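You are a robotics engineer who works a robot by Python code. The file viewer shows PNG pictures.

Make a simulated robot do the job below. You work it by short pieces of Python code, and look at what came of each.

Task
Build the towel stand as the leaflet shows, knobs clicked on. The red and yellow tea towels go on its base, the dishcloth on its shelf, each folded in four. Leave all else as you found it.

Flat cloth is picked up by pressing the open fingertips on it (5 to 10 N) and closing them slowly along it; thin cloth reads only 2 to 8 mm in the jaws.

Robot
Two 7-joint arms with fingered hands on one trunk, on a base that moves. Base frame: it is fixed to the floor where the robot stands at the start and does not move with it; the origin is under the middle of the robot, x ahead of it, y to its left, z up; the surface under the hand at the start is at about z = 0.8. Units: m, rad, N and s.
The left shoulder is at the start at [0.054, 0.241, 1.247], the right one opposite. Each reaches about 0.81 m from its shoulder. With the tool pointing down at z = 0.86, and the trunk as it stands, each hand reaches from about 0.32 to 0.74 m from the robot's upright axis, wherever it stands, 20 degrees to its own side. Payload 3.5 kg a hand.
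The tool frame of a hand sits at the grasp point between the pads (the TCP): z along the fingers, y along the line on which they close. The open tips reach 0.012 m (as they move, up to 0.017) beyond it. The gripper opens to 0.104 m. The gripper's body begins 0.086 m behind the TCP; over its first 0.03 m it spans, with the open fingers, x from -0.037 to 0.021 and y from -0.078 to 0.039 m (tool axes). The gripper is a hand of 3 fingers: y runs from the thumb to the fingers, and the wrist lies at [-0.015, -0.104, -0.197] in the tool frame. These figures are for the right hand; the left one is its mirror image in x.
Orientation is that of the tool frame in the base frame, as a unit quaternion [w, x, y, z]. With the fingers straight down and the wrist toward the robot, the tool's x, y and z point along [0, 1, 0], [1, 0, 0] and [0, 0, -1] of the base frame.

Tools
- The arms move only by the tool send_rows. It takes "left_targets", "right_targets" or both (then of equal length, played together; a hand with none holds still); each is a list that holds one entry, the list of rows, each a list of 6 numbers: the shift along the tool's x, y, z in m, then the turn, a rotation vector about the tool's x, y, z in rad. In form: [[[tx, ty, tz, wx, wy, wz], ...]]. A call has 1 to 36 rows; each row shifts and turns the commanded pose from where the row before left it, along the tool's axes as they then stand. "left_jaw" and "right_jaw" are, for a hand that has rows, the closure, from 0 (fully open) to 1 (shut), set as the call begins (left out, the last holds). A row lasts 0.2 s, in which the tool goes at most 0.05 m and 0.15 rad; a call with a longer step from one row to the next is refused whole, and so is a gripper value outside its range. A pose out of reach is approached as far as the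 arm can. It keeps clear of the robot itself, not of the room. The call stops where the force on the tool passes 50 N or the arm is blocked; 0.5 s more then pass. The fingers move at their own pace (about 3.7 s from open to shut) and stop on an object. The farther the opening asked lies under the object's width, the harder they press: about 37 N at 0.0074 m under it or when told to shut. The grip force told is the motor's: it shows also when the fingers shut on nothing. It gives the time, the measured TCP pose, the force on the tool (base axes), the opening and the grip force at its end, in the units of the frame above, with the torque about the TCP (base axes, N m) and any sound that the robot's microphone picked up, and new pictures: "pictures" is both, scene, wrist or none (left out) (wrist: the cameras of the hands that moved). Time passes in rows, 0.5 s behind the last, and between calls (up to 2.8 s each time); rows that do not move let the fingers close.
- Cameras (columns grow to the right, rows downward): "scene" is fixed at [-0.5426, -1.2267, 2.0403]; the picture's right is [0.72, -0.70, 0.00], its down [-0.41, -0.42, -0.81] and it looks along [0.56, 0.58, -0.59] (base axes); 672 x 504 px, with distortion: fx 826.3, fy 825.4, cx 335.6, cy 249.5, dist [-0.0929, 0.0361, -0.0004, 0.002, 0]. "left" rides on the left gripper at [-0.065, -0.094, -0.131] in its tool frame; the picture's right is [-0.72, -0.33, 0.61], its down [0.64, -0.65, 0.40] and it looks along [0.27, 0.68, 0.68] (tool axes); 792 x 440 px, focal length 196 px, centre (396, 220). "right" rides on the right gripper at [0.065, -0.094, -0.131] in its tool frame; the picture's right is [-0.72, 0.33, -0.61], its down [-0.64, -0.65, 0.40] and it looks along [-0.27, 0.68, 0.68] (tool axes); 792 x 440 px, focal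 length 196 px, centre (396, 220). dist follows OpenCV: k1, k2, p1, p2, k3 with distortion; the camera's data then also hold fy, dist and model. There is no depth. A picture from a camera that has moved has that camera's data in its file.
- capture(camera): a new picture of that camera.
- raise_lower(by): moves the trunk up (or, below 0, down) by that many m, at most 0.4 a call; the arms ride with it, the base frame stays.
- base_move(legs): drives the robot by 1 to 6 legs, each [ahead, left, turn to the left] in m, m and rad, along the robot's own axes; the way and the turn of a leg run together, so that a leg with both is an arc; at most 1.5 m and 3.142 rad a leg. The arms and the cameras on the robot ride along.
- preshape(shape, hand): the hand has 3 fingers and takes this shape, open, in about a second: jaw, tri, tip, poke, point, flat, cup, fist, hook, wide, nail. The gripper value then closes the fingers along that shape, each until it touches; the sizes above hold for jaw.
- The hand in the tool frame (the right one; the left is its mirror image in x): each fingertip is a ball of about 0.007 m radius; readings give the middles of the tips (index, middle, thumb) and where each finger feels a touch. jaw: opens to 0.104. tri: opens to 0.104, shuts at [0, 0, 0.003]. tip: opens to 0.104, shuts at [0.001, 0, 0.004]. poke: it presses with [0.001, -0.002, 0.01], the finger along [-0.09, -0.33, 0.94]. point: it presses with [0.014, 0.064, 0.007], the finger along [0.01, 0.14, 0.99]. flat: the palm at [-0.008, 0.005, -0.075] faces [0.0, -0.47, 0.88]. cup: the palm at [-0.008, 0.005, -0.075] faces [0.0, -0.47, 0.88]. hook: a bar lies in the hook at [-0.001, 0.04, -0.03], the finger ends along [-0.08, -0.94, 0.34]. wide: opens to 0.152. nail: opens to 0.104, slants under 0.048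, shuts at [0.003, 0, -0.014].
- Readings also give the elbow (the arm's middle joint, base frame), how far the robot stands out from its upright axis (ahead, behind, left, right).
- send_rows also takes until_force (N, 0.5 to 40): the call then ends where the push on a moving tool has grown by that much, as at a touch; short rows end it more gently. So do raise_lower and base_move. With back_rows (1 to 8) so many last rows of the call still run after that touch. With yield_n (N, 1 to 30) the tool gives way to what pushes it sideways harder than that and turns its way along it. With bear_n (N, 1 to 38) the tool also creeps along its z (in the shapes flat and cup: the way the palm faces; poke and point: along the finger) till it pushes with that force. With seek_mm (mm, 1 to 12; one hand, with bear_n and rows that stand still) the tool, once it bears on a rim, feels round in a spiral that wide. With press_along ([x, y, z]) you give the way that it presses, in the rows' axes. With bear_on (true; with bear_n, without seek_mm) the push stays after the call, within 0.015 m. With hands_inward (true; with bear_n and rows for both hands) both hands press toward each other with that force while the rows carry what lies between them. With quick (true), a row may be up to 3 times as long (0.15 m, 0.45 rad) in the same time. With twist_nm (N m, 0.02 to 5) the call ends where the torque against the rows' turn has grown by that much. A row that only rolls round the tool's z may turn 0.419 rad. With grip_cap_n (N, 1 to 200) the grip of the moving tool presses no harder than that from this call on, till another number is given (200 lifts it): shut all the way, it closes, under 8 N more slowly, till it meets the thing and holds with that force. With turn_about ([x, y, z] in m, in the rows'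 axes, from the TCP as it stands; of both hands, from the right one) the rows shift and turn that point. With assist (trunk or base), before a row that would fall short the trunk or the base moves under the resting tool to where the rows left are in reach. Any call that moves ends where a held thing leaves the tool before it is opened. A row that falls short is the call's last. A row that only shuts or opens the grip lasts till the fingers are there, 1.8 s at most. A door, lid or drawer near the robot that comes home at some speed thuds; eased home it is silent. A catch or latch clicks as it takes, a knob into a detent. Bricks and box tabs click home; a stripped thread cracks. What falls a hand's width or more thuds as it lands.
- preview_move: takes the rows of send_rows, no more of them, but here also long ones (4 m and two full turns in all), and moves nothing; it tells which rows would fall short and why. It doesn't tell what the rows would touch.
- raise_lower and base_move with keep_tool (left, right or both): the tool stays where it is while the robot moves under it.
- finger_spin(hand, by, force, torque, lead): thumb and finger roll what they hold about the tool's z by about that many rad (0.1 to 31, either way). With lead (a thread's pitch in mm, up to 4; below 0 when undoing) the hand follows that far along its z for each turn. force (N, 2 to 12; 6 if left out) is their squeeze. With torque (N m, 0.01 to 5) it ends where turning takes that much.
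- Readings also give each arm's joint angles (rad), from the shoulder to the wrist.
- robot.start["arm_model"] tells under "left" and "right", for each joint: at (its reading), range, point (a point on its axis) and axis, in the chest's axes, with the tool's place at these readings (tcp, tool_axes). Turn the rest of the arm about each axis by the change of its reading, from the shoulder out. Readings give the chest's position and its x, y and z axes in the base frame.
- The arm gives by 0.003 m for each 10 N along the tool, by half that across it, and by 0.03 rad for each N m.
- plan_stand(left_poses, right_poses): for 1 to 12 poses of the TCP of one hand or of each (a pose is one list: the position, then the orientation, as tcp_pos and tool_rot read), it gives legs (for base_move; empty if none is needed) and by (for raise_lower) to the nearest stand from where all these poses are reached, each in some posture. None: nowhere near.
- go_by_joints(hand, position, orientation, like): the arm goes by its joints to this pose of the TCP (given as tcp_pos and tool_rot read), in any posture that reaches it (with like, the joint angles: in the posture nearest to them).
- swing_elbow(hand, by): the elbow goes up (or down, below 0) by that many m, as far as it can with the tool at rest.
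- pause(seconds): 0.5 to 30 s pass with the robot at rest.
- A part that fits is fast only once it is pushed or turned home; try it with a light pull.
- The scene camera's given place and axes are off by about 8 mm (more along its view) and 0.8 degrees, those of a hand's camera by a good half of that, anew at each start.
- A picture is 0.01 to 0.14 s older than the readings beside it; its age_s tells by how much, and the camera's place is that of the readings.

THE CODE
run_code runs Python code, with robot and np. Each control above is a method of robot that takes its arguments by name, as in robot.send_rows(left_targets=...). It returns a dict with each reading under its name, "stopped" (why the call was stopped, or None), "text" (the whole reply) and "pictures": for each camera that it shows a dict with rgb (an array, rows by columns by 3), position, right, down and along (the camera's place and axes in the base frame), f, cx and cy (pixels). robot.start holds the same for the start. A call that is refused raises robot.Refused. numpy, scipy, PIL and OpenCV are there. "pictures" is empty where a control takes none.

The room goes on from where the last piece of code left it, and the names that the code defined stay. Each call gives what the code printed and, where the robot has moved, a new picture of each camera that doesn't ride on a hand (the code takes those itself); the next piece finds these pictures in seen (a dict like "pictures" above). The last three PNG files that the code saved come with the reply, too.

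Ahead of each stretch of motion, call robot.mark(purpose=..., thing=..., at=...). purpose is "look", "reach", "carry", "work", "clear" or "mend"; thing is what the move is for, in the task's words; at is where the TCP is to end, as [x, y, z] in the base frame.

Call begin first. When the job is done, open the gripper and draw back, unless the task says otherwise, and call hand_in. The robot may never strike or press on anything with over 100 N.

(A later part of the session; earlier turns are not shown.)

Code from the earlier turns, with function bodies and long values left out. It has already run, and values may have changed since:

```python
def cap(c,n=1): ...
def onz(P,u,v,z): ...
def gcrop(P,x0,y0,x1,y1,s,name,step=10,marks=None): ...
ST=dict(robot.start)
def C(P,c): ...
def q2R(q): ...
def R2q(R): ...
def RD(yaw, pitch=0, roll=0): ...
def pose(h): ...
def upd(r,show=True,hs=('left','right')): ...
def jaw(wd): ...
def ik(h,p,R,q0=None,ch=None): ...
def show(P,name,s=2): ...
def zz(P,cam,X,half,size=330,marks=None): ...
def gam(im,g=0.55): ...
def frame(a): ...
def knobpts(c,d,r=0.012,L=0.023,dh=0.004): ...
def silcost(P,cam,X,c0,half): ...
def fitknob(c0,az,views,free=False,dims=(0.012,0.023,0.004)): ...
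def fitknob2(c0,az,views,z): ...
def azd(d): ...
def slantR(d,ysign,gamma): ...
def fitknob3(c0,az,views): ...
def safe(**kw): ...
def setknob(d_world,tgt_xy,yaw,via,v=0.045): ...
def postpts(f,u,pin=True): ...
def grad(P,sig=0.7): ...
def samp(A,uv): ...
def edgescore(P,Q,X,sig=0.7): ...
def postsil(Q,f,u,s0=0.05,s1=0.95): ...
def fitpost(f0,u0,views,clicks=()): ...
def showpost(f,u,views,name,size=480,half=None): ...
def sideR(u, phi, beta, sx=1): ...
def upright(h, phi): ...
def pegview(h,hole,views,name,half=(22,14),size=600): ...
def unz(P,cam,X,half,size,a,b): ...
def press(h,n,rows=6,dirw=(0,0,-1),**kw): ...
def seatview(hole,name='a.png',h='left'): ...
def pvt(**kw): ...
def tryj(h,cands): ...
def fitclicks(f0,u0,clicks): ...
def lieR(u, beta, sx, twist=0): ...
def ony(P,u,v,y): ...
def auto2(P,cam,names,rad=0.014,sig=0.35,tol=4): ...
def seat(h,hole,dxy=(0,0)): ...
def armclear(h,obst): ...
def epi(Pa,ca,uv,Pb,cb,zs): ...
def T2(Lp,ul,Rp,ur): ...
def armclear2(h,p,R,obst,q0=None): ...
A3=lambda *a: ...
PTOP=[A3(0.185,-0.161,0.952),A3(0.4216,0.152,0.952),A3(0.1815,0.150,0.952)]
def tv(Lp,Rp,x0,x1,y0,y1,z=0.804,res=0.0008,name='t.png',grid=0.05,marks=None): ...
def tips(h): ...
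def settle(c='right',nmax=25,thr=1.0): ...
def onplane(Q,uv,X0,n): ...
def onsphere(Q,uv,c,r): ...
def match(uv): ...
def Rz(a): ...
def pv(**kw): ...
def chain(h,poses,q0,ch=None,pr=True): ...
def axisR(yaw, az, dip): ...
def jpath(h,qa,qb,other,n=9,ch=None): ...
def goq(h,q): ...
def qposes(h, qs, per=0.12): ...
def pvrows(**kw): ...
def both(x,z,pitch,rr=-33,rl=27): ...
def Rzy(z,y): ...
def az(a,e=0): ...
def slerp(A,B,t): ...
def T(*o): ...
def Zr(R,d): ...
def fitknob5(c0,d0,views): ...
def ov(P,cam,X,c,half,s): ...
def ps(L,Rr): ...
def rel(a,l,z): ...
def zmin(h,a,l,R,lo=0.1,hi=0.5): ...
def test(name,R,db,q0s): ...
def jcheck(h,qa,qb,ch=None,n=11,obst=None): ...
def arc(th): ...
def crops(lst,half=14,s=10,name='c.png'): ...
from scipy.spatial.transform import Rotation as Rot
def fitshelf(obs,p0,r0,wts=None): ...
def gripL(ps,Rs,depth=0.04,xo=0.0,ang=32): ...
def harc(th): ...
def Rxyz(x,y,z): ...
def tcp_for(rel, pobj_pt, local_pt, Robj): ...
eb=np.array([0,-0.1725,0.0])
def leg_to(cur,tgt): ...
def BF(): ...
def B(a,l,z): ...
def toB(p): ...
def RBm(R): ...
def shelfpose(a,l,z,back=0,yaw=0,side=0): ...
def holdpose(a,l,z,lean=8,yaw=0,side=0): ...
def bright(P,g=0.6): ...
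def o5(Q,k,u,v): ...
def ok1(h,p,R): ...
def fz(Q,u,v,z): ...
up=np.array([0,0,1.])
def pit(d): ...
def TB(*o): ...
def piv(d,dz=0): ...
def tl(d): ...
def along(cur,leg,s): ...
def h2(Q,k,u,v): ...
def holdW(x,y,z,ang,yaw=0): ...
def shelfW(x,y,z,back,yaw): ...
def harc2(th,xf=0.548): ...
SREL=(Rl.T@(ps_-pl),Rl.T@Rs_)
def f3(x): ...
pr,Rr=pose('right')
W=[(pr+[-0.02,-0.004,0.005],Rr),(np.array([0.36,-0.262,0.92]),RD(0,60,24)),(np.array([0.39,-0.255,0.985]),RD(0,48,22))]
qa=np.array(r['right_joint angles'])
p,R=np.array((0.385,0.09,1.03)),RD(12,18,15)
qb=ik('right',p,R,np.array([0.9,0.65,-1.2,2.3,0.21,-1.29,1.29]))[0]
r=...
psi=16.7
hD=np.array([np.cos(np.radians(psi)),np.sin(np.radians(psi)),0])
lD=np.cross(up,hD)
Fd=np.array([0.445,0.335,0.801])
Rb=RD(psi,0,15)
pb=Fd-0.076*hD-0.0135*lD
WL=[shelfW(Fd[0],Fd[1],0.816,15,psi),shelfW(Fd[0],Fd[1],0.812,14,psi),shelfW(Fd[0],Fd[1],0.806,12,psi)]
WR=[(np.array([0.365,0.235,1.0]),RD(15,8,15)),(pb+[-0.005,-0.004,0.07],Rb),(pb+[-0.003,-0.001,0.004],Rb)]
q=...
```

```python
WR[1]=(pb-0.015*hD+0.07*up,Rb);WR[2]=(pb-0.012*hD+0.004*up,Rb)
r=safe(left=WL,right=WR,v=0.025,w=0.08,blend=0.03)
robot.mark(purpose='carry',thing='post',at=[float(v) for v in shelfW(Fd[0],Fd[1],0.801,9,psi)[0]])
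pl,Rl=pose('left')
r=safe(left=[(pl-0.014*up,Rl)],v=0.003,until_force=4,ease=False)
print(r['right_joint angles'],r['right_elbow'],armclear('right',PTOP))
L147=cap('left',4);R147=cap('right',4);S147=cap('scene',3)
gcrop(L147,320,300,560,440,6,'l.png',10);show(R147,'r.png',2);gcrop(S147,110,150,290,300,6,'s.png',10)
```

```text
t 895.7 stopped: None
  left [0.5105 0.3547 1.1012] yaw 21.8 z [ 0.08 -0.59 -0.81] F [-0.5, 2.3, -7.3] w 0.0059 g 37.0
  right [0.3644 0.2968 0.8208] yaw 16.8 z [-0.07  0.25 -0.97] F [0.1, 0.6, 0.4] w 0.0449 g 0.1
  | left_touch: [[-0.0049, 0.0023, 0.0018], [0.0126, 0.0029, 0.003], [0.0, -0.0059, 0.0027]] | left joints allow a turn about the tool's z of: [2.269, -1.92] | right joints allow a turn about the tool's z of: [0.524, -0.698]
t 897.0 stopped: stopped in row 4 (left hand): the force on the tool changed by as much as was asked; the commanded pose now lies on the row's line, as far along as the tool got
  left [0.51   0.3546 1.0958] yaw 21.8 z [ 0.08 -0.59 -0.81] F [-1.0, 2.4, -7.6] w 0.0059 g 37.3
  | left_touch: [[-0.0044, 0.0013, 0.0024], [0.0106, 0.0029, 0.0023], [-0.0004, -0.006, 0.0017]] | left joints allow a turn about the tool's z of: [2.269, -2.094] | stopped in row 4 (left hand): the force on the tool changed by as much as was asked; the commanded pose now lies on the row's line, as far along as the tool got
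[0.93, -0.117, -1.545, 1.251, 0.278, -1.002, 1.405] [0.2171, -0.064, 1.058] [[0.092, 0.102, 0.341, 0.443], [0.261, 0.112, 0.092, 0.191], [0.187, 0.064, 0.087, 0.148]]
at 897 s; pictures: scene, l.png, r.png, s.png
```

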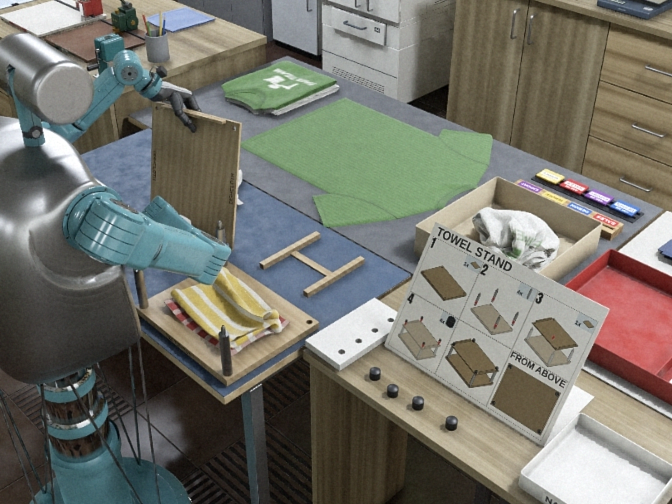

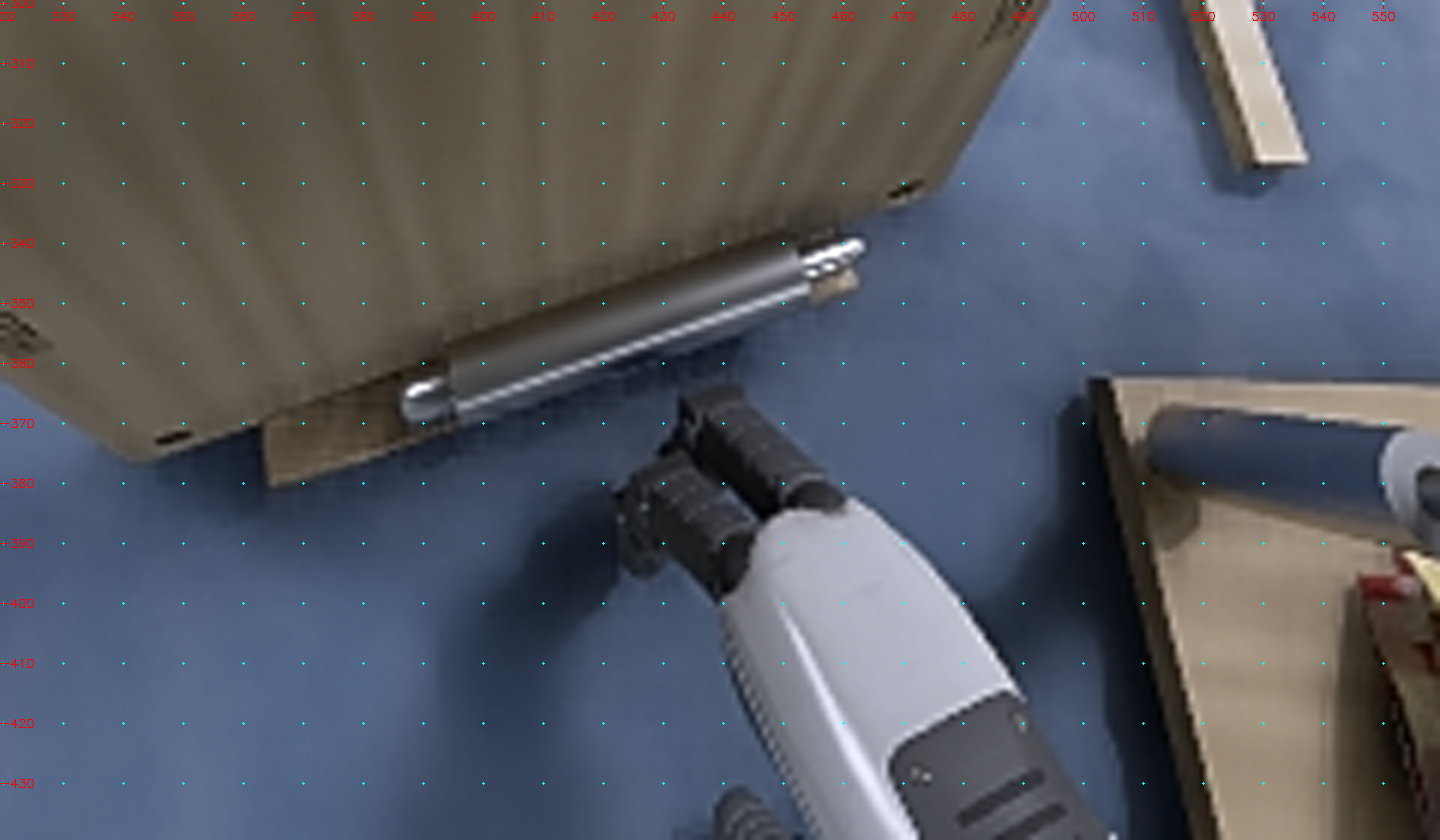

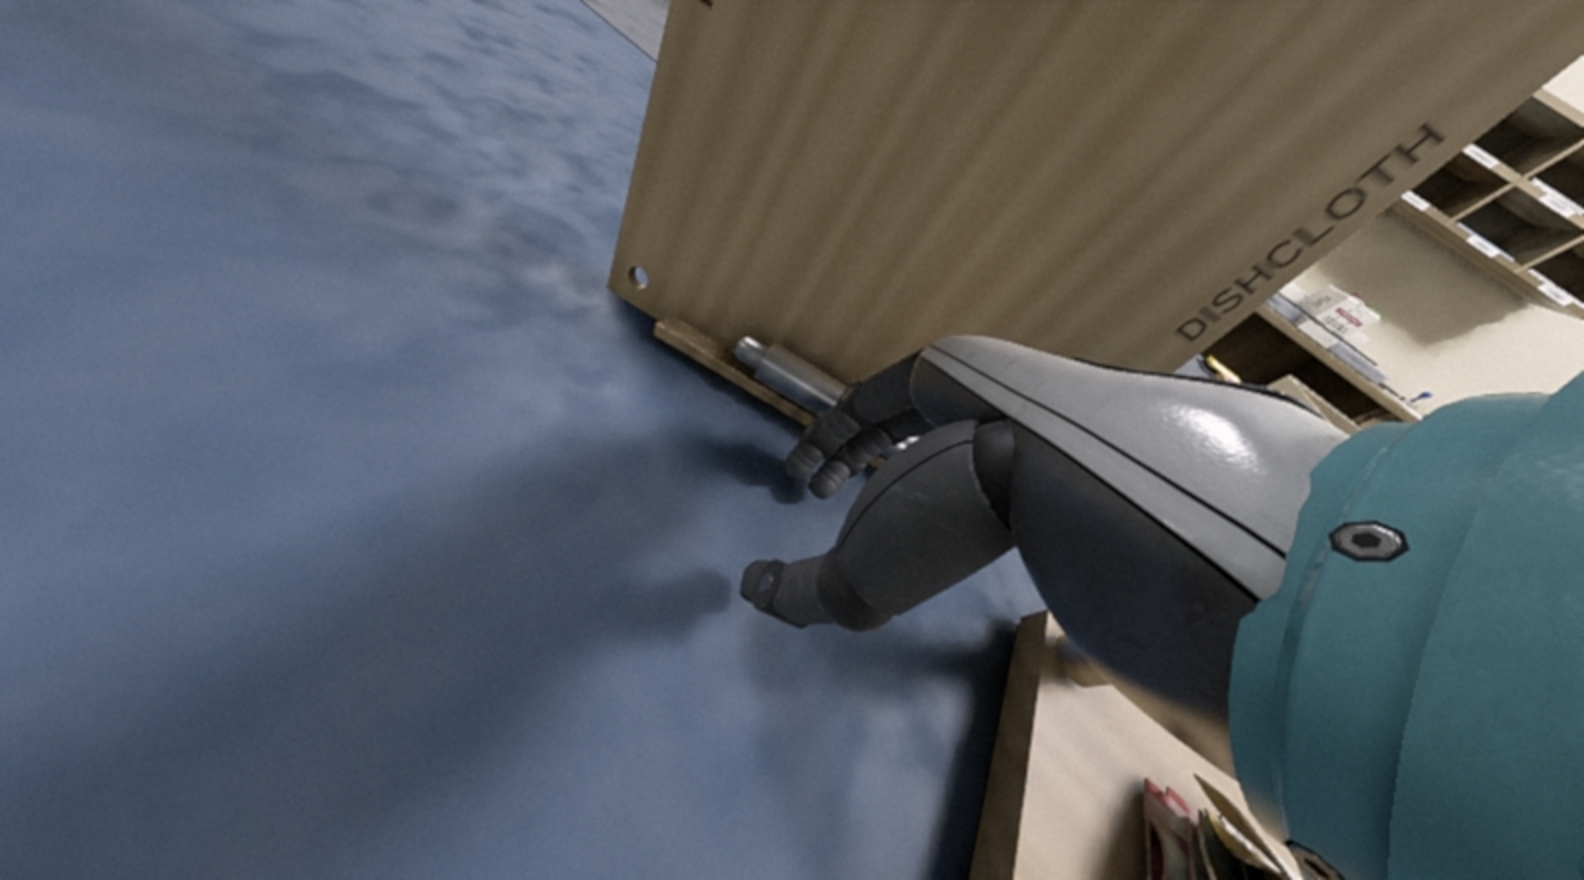

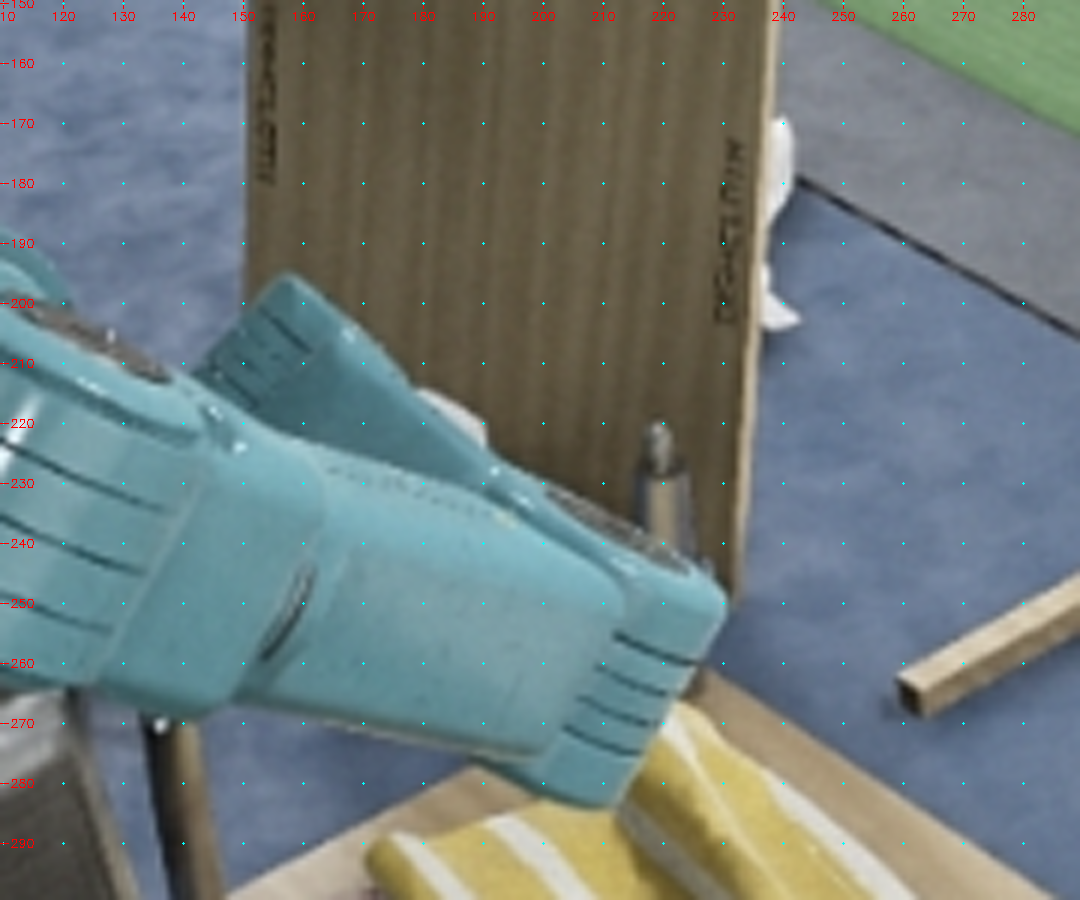

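```python
Lc=C(L147,'left');Rc=C(R147,'right');pl,Rl=pose('left');pr,Rr=pose('right')
obs=[(Lc,'FR',470.3,331),(Lc,'NR',348.5,372.5),(Lc,(-0.095,-0.1665,0.015),364.3,380.7),(Lc,(0.095,-0.1665,0.015),462.5,347.3),h2(Rc,'NR',638,276),h2(Rc,(-0.135,-0.1725,0),608,288),h2(Rc,(-0.095,-0.1725,0.015),655,337),(Lc,(0.135,-0.1725,0),476.5,330.3)]
ps_,Rs_=fitshelf(obs,pl+Rl@SREL[0],Rot.from_matrix(Rl@SREL[1]).as_rotvec())
Ff=ps_+Rs_@eb
print(np.round(Ff,4),'back tilt',np.degrees(np.arcsin(Rs_[2,2])),'side',np.degrees(np.arcsin(Rs_[2,0])),'yaw',np.degrees(np.arctan2(Rs_[1,0],Rs_[0,0]))+90)
def D(X): X=np.array(X)-Ff; return f3([X@hD,X@lD,X[2]+Ff[2]-0.801])
print('tcp',D(pr),'ltcp',D(pl))
for t in ST['right_fingertips']: print('tip',D(pr+Rr@t))
for u,v in [(395.3,363.5),(453.5,342.7)]: print('post end',D(onz(Lc,u,v,0.801+0.0195)))
for z in (0.84,0.855,0.87): print(z,'mid',D(onz(Lc,436,364.3,z)),'idx',D(onz(Lc,425.5,377.5,z)))
```

```text
res mm [ 0.9  1.1 -1.1  2.8 -1.2 -1.1 -0.7 -4.   1.2  1.1  0.5  1.1  1.3 -1.6 -0.   2.7]
[0.4428 0.3331 0.8026] back tilt 10.40471144019652 side 0.5881531868596317 yaw 17.666279228015014
tcp [-0.086, -0.012, 0.02] ltcp [0.071, 0.001, 0.295]
tip [-0.056, -0.006, 0.018]
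tip [-0.056, -0.022, 0.013]
tip [-0.116, -0.011, 0.017]
post end [-0.006, 0.034, 0.019]
post end [-0.003, -0.079, 0.019]
0.84 mid [-0.024, -0.033, 0.039] idx [-0.037, -0.01, 0.039]
0.855 mid [-0.023, -0.032, 0.054] idx [-0.035, -0.009, 0.054]
0.87 mid [-0.023, -0.03, 0.069] idx [-0.034, -0.008, 0.069]
at 897 s; pictures: none, as the robot has not moved
```

```python
Mn=np.array([[-0.831,-0.556,-0.01],[-0.035,0.07,-0.996],[0.554,-0.827,-0.092]]);Mn=Rot.from_matrix(Mn).as_matrix()
SN=(-Mn@np.array([0,0.130,-0.0055]),Mn)
psi=17.3;hD=np.array([np.cos(np.radians(psi)),np.sin(np.radians(psi)),0]);lD=np.cross(up,hD)
def shelfP(back,dz=0.0,rel=None):
    Rs=Rxyz(0,0,psi)@Rxyz(90-back,0,-90)
    loc=np.array([0,-0.1725,-0.006 if back>=0 else 0.015])
    Pw=np.array([Ff[0],Ff[1],0.801+dz])-loc[2]*hD
    return tcp_for(rel or SN,Pw,loc,Rs)
print(f3(pl),f3(shelfP(11)[0]),f3(shelfP(2)[0]),f3(shelfP(-4)[0]))
dzc=pl[2]-shelfP(12.4)[0][2];print(dzc)
robot.mark(purpose='carry',thing='post',at=[float(v) for v in shelfP(-4)[0]])
r=safe(left=[shelfP(7,dzc-0.0008),shelfP(2,dzc-0.0008)],right=[(pr+0.004*hD-0.001*up,Rr),(pr+0.008*hD-0.002*up,Rr)],v=0.007,w=0.03,hold=1)
L148=cap('left',4);R148=cap('right',4)
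gcrop(L148,320,300,560,440,6,'l.png',10);gcrop(R148,280,110,500,300,6,'r.png',10)
```

```text
[0.51, 0.355, 1.096] [0.503, 0.352, 1.098] [0.458, 0.338, 1.103] [0.428, 0.328, 1.104]
-0.0007507318596691182
t 899.4 stopped: None
  left [0.4584 0.3377 1.1021] yaw 19.5 z [ 0.22 -0.52 -0.83] F [-1.0, 3.2, -5.4] w 0.0057 g 36.9
  right [0.372  0.299  0.8194] yaw 16.7 z [-0.07  0.25 -0.97] F [0.6, 0.3, -0.1] w 0.0449 g 0.1
  | left_touch: [[-0.0048, 0.0027, 0.0026], [0.0114, 0.0016, 0.0017], [-0.0002, -0.0061, 0.0024]] | left joints allow a turn about the tool's z of: [3.84, -1.92] | right joints allow a turn about the tool's z of: [0.524, -0.698]
at 899 s; pictures: scene, l.png, r.png
```

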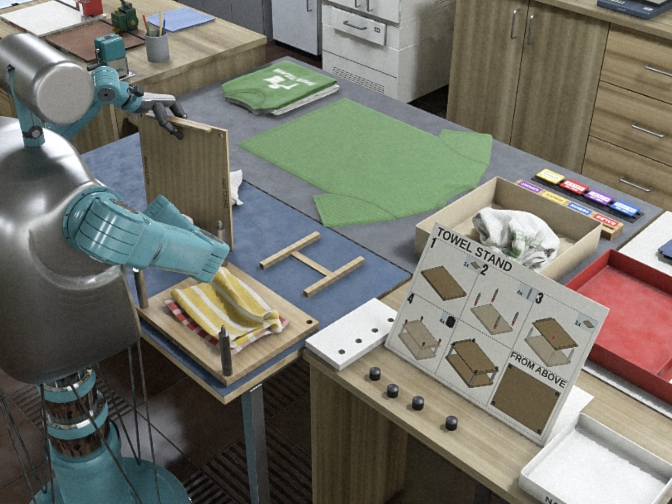

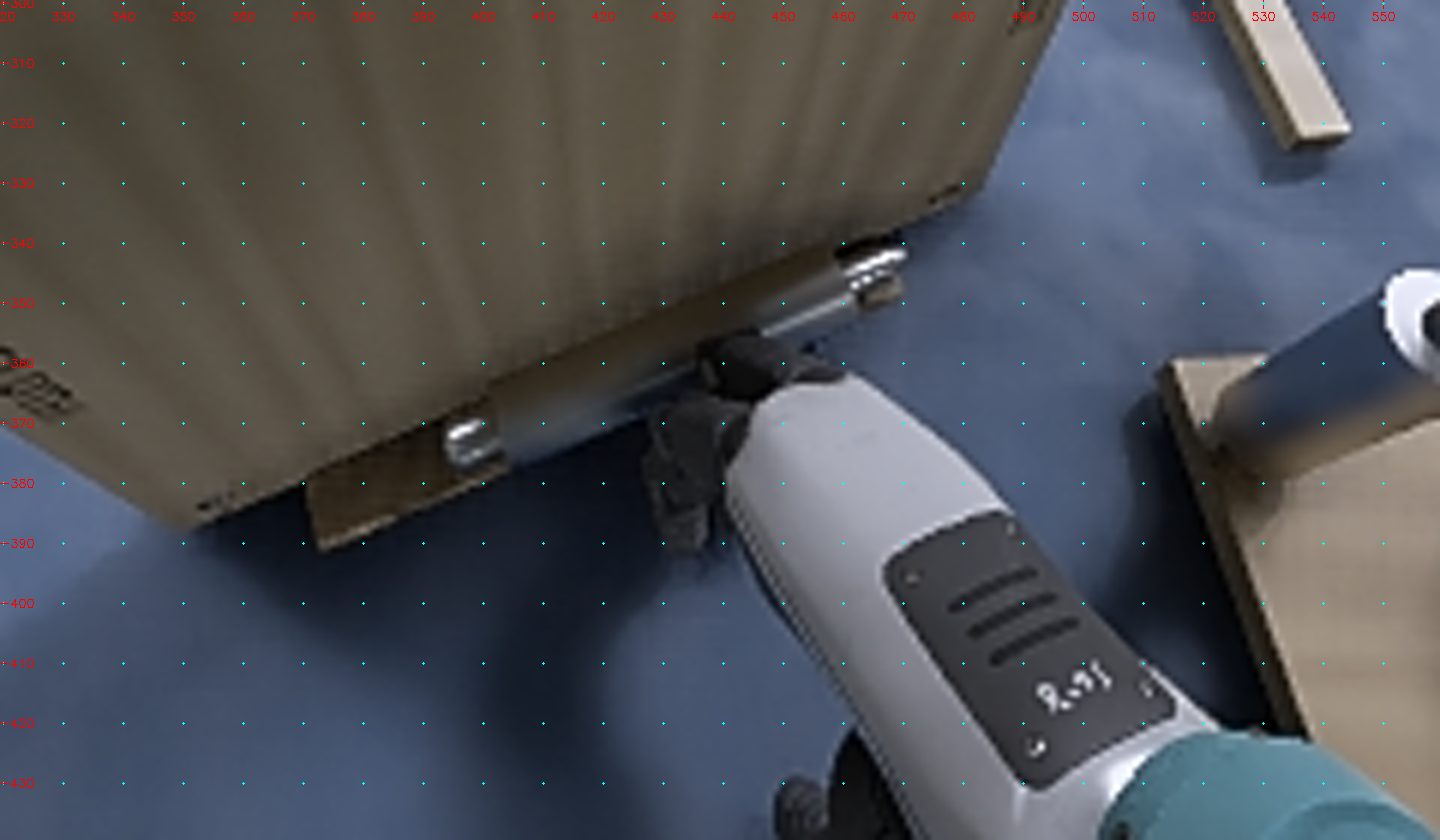

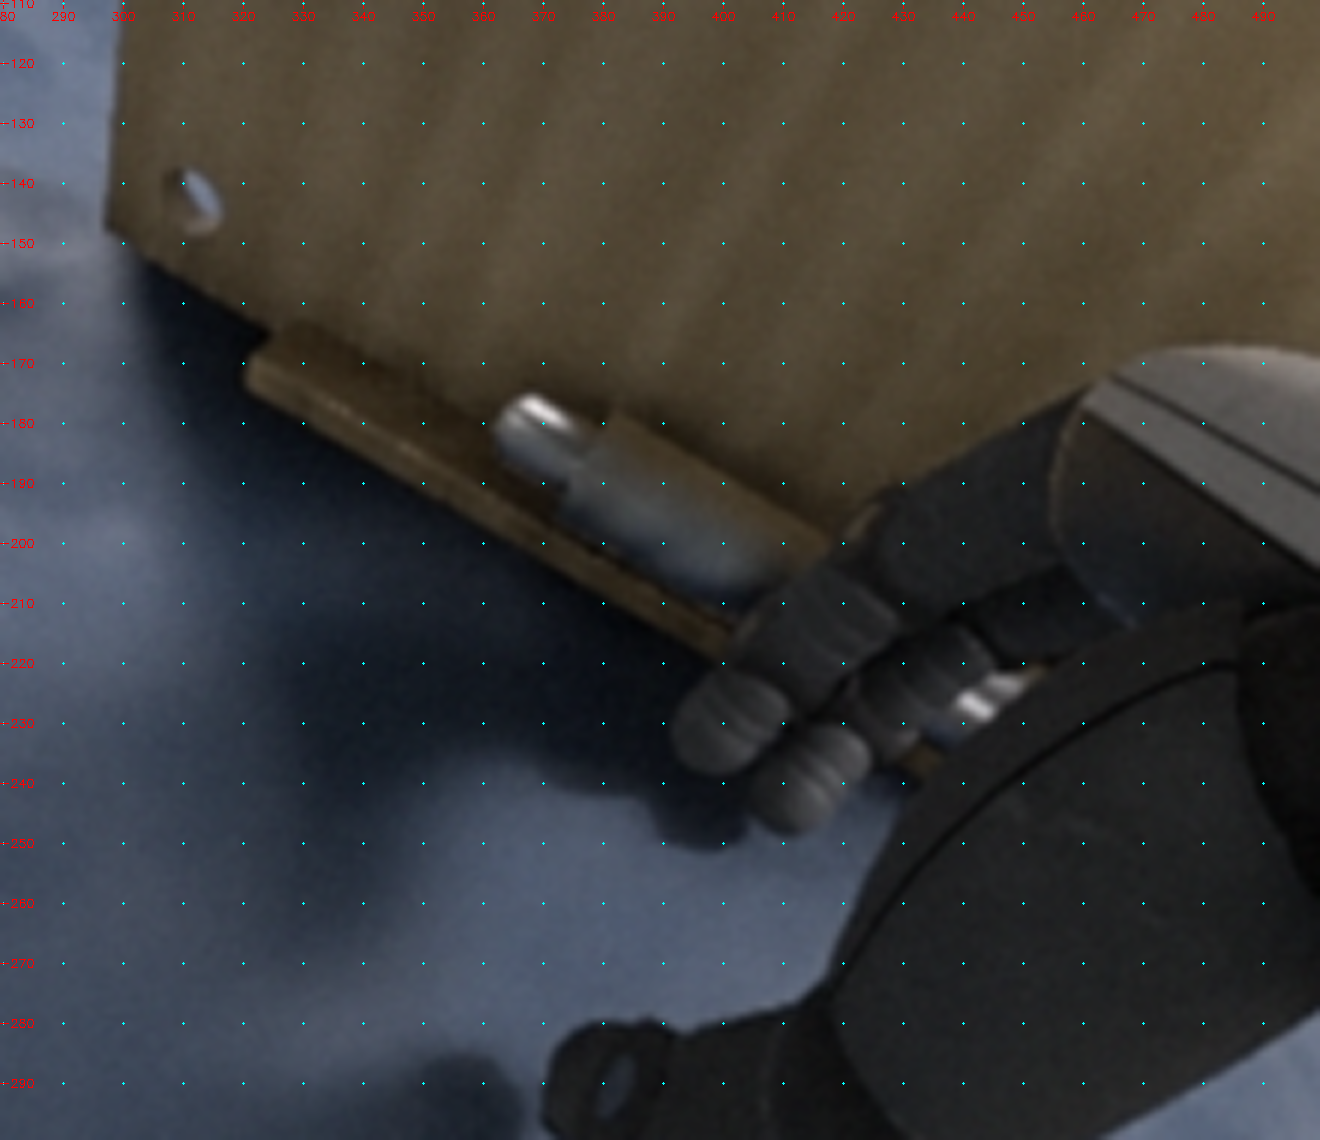

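```python
r=safe(left=[shelfP(-0.1,dzc-0.0006),shelfP(-4,dzc-0.0006)],v=0.004,w=0.02,hold=3)
print(r.get('right_touch'),r.get('heard'))
L149=cap('left',4);R149=cap('right',4)
gcrop(L149,320,300,560,440,6,'l.png',10);gcrop(R149,280,110,500,300,6,'r.png',10)
```

```text
t 902.1 stopped: None
  left [0.4274 0.329  1.103 ] yaw 19.6 z [ 0.3  -0.48 -0.82] F [-0.6, 3.3, -2.2] w 0.0062 g 36.9
  | left_mean force: [-0.54, 3.2, -2.57] | left_touch: [[-0.0051, 0.0028, 0.0026], [0.0097, 0.0017, 0.0021], [0.0001, -0.0064, 0.0021]] | right_mean force: [0.46, 0.31, -0.04] | left joints allow a turn about the tool's z of: [4.189, -1.571]
None None
at 902 s; pictures: scene, l.png, r.png
```

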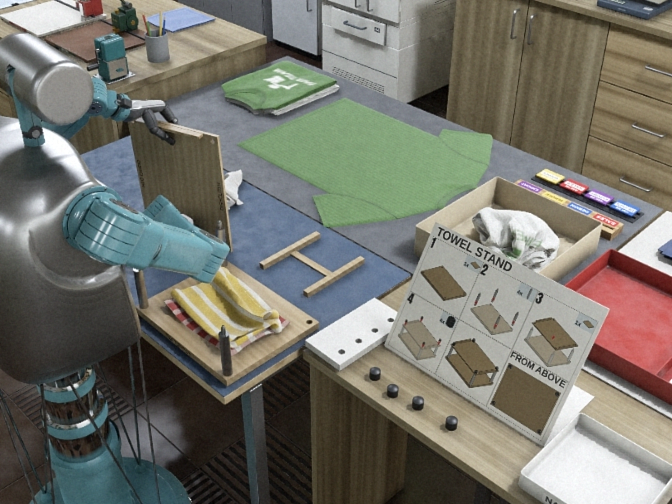

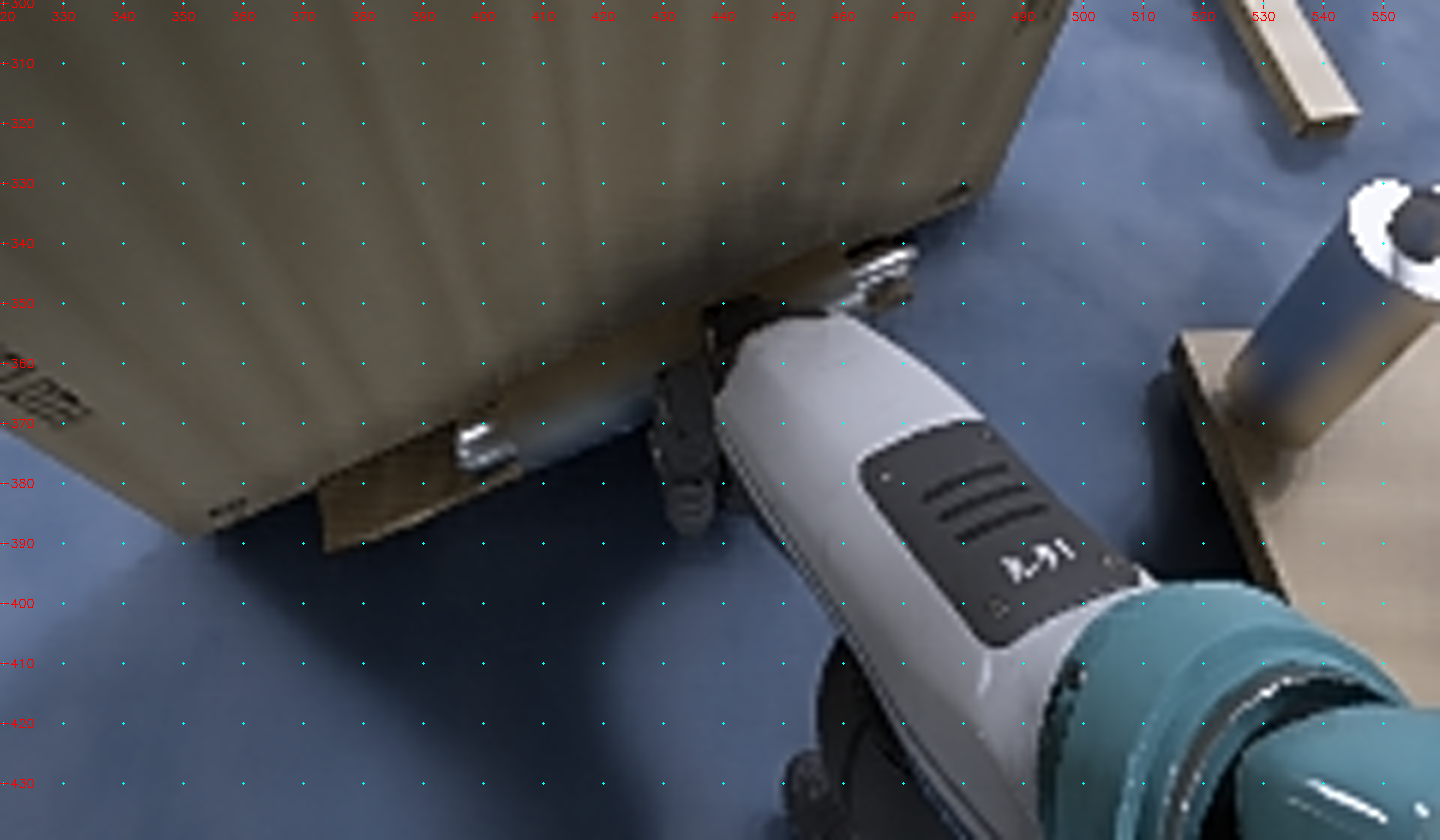

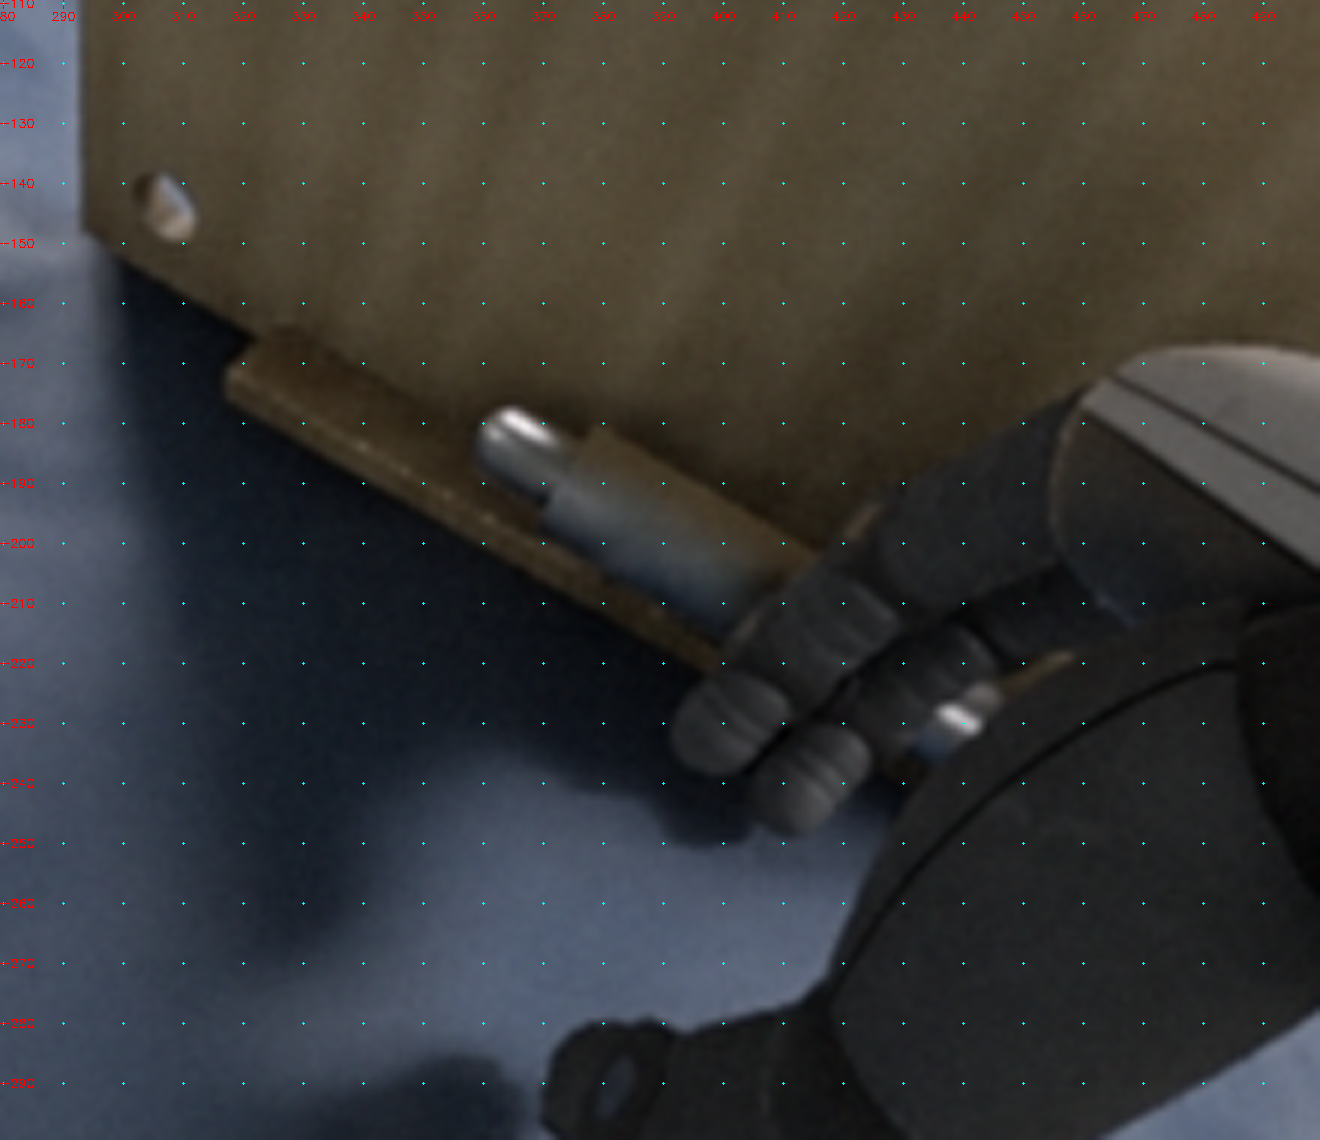

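```python
Lc=C(L149,'left');Rc=C(R149,'right');pl,Rl=pose('left')
print('ledge',D(onz(Lc,373.8,391.3,0.807)),D(onz(Lc,471.3,348.5,0.807)),'post',D(onz(Lc,404,371.5,0.818)),D(onz(Lc,461.5,346,0.818)),'ltcp',D(pl))
print(ST['left_joint angles']);chain('left',[(pl,Rl),shelfP(-7.5,dzc)],np.array(ST['left_joint angles']))
r=safe(left=[shelfP(-7.5,dzc-0.0003)],v=0.003,w=0.012,hold=3)
print(r.get('right_touch'),r.get('heard'))
L150=cap('left',4);R150=cap('right',4)
gcrop(L150,320,300,560,440,6,'l.png',10);gcrop(R150,280,110,500,300,6,'r.png',10)
```

```text
ledge [-0.024, 0.095, 0.006] [-0.02, -0.093, 0.006] post [-0.017, 0.036, 0.017] [-0.014, -0.076, 0.017] ltcp [-0.016, 0.001, 0.302]
[0.543, 0.775, -0.234, 2.342, 0.663, -1.461, 1.243]
[0.427 0.329 1.103] [ 0.54  0.78 -0.23  2.34  0.66 -1.46  1.24] 0.0 0.0 elbow [0.11 0.56 1.07] forearm down -38
[0.41  0.323 1.103] [ 0.46  0.79 -0.22  2.44  0.58 -1.43  1.27] 0.0 0.0 elbow [0.1  0.56 1.06] forearm down -38
t 904.4 stopped: None
  left [0.4099 0.3223 1.1028] yaw 19.5 z [ 0.35 -0.47 -0.81] F [-0.7, 3.1, -2.0] w 0.0062 g 36.8
  | left_mean force: [-0.94, 3.29, -1.79] | left_touch: [[-0.005, 0.0027, 0.0027], [0.0095, 0.0016, 0.0021], [0.0002, -0.0065, 0.0017]] | right_mean force: [0.57, 0.26, -0.13] | left joints allow a turn about the tool's z of: [0.873, -1.571]
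None None
at 904 s; pictures: scene, l.png, r.png
```

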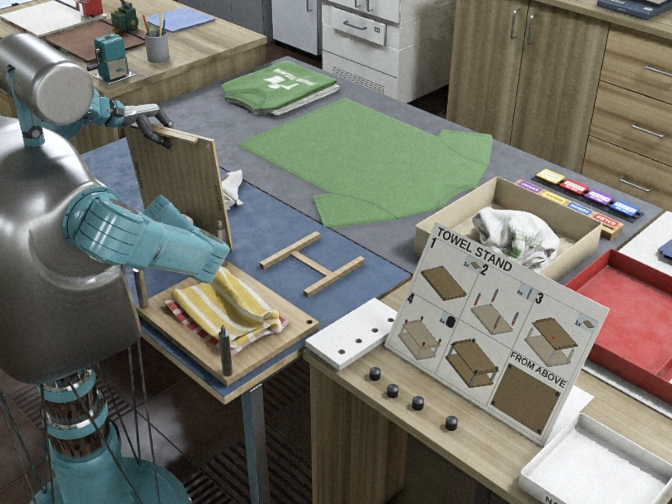

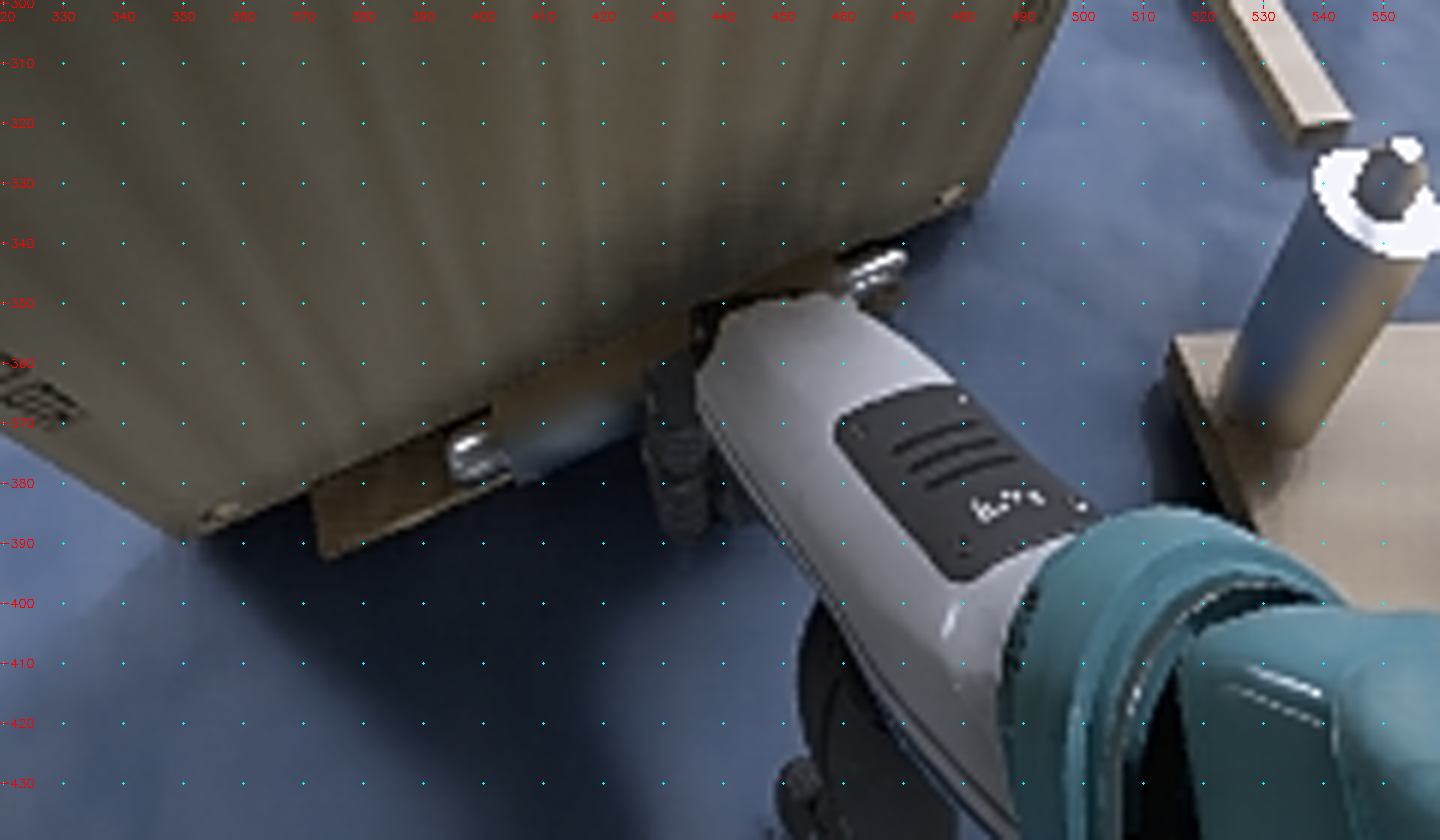

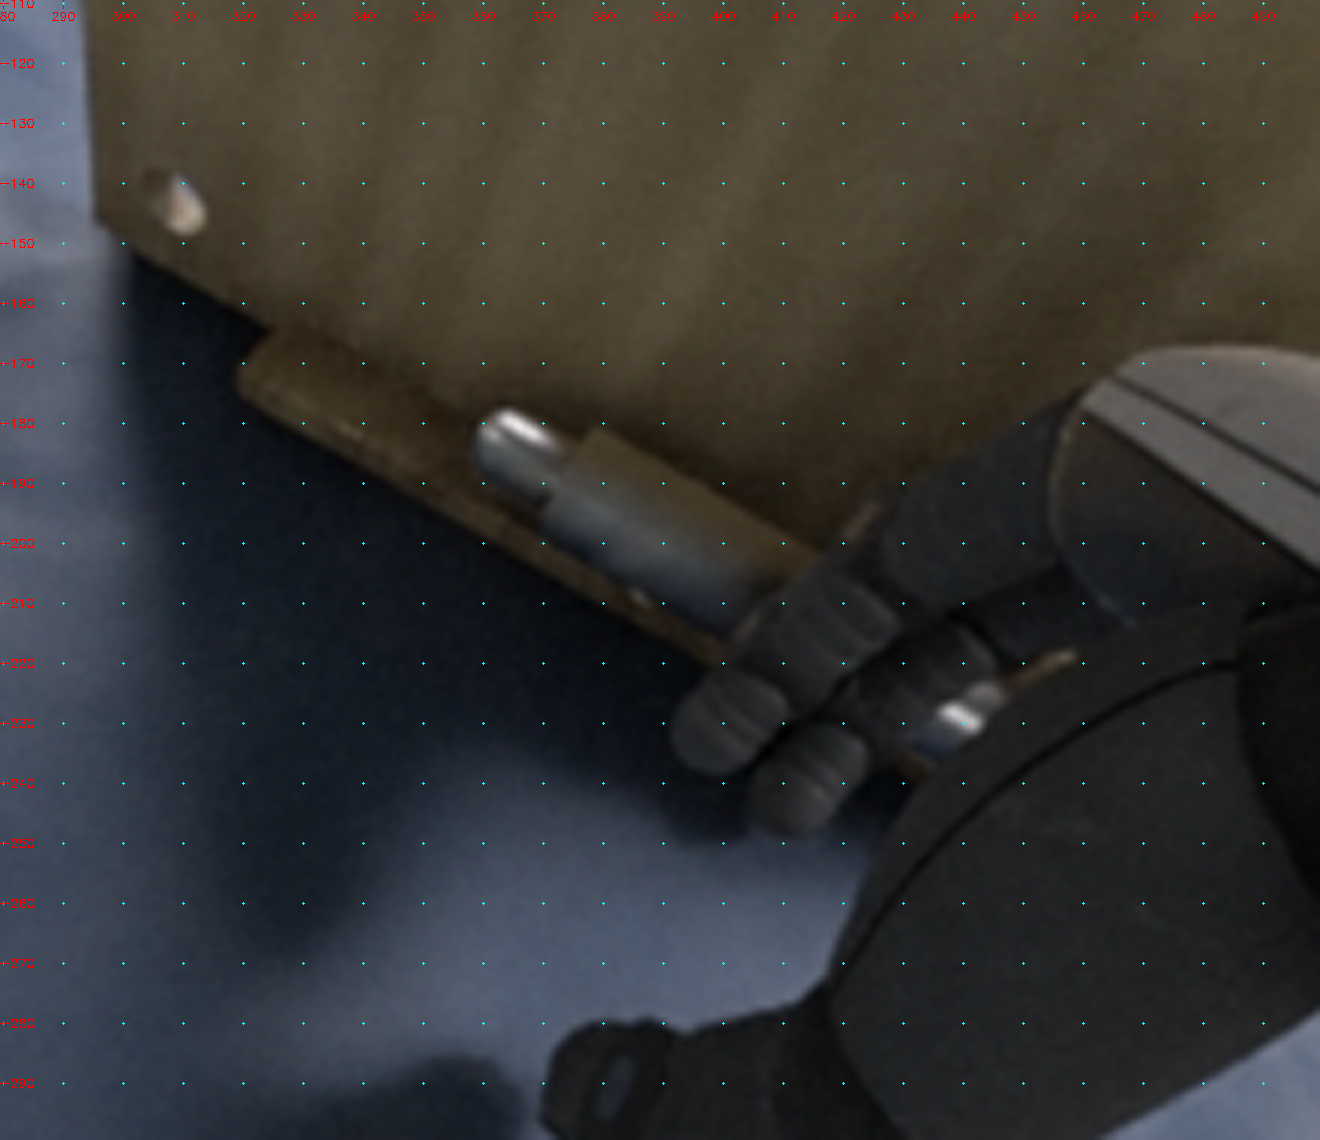

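```python
pl,Rl=pose('left')
r=safe(left=[(pl+0.004*hD+0.0012*up,Rl),(pl+0.024*hD+0.0015*up,Rl)],v=0.002,hold=2)
print(r.get('right_touch'),r.get('heard'))
L151=cap('left',4);R151=cap('right',4)
gcrop(L151,320,300,560,440,6,'l.png',10);gcrop(R151,280,110,500,300,6,'r.png',10)
```

```text
t 908.1 stopped: None
  left [0.4329 0.3292 1.1033] yaw 19.4 z [ 0.35 -0.47 -0.81] F [-0.9, 2.1, -4.9] w 0.0055 g 36.8
  | left_mean force: [-0.94, 1.85, -5.15] | left_touch: [[-0.0075, 0.0018, 0.002], [0.0094, 0.0021, 0.0019], [0.0007, -0.0059, 0.0016]] | right_mean force: [0.6, 0.28, -0.1] | left joints allow a turn about the tool's z of: [4.014, -1.571]
None None
at 908 s; pictures: scene, l.png, r.png
```

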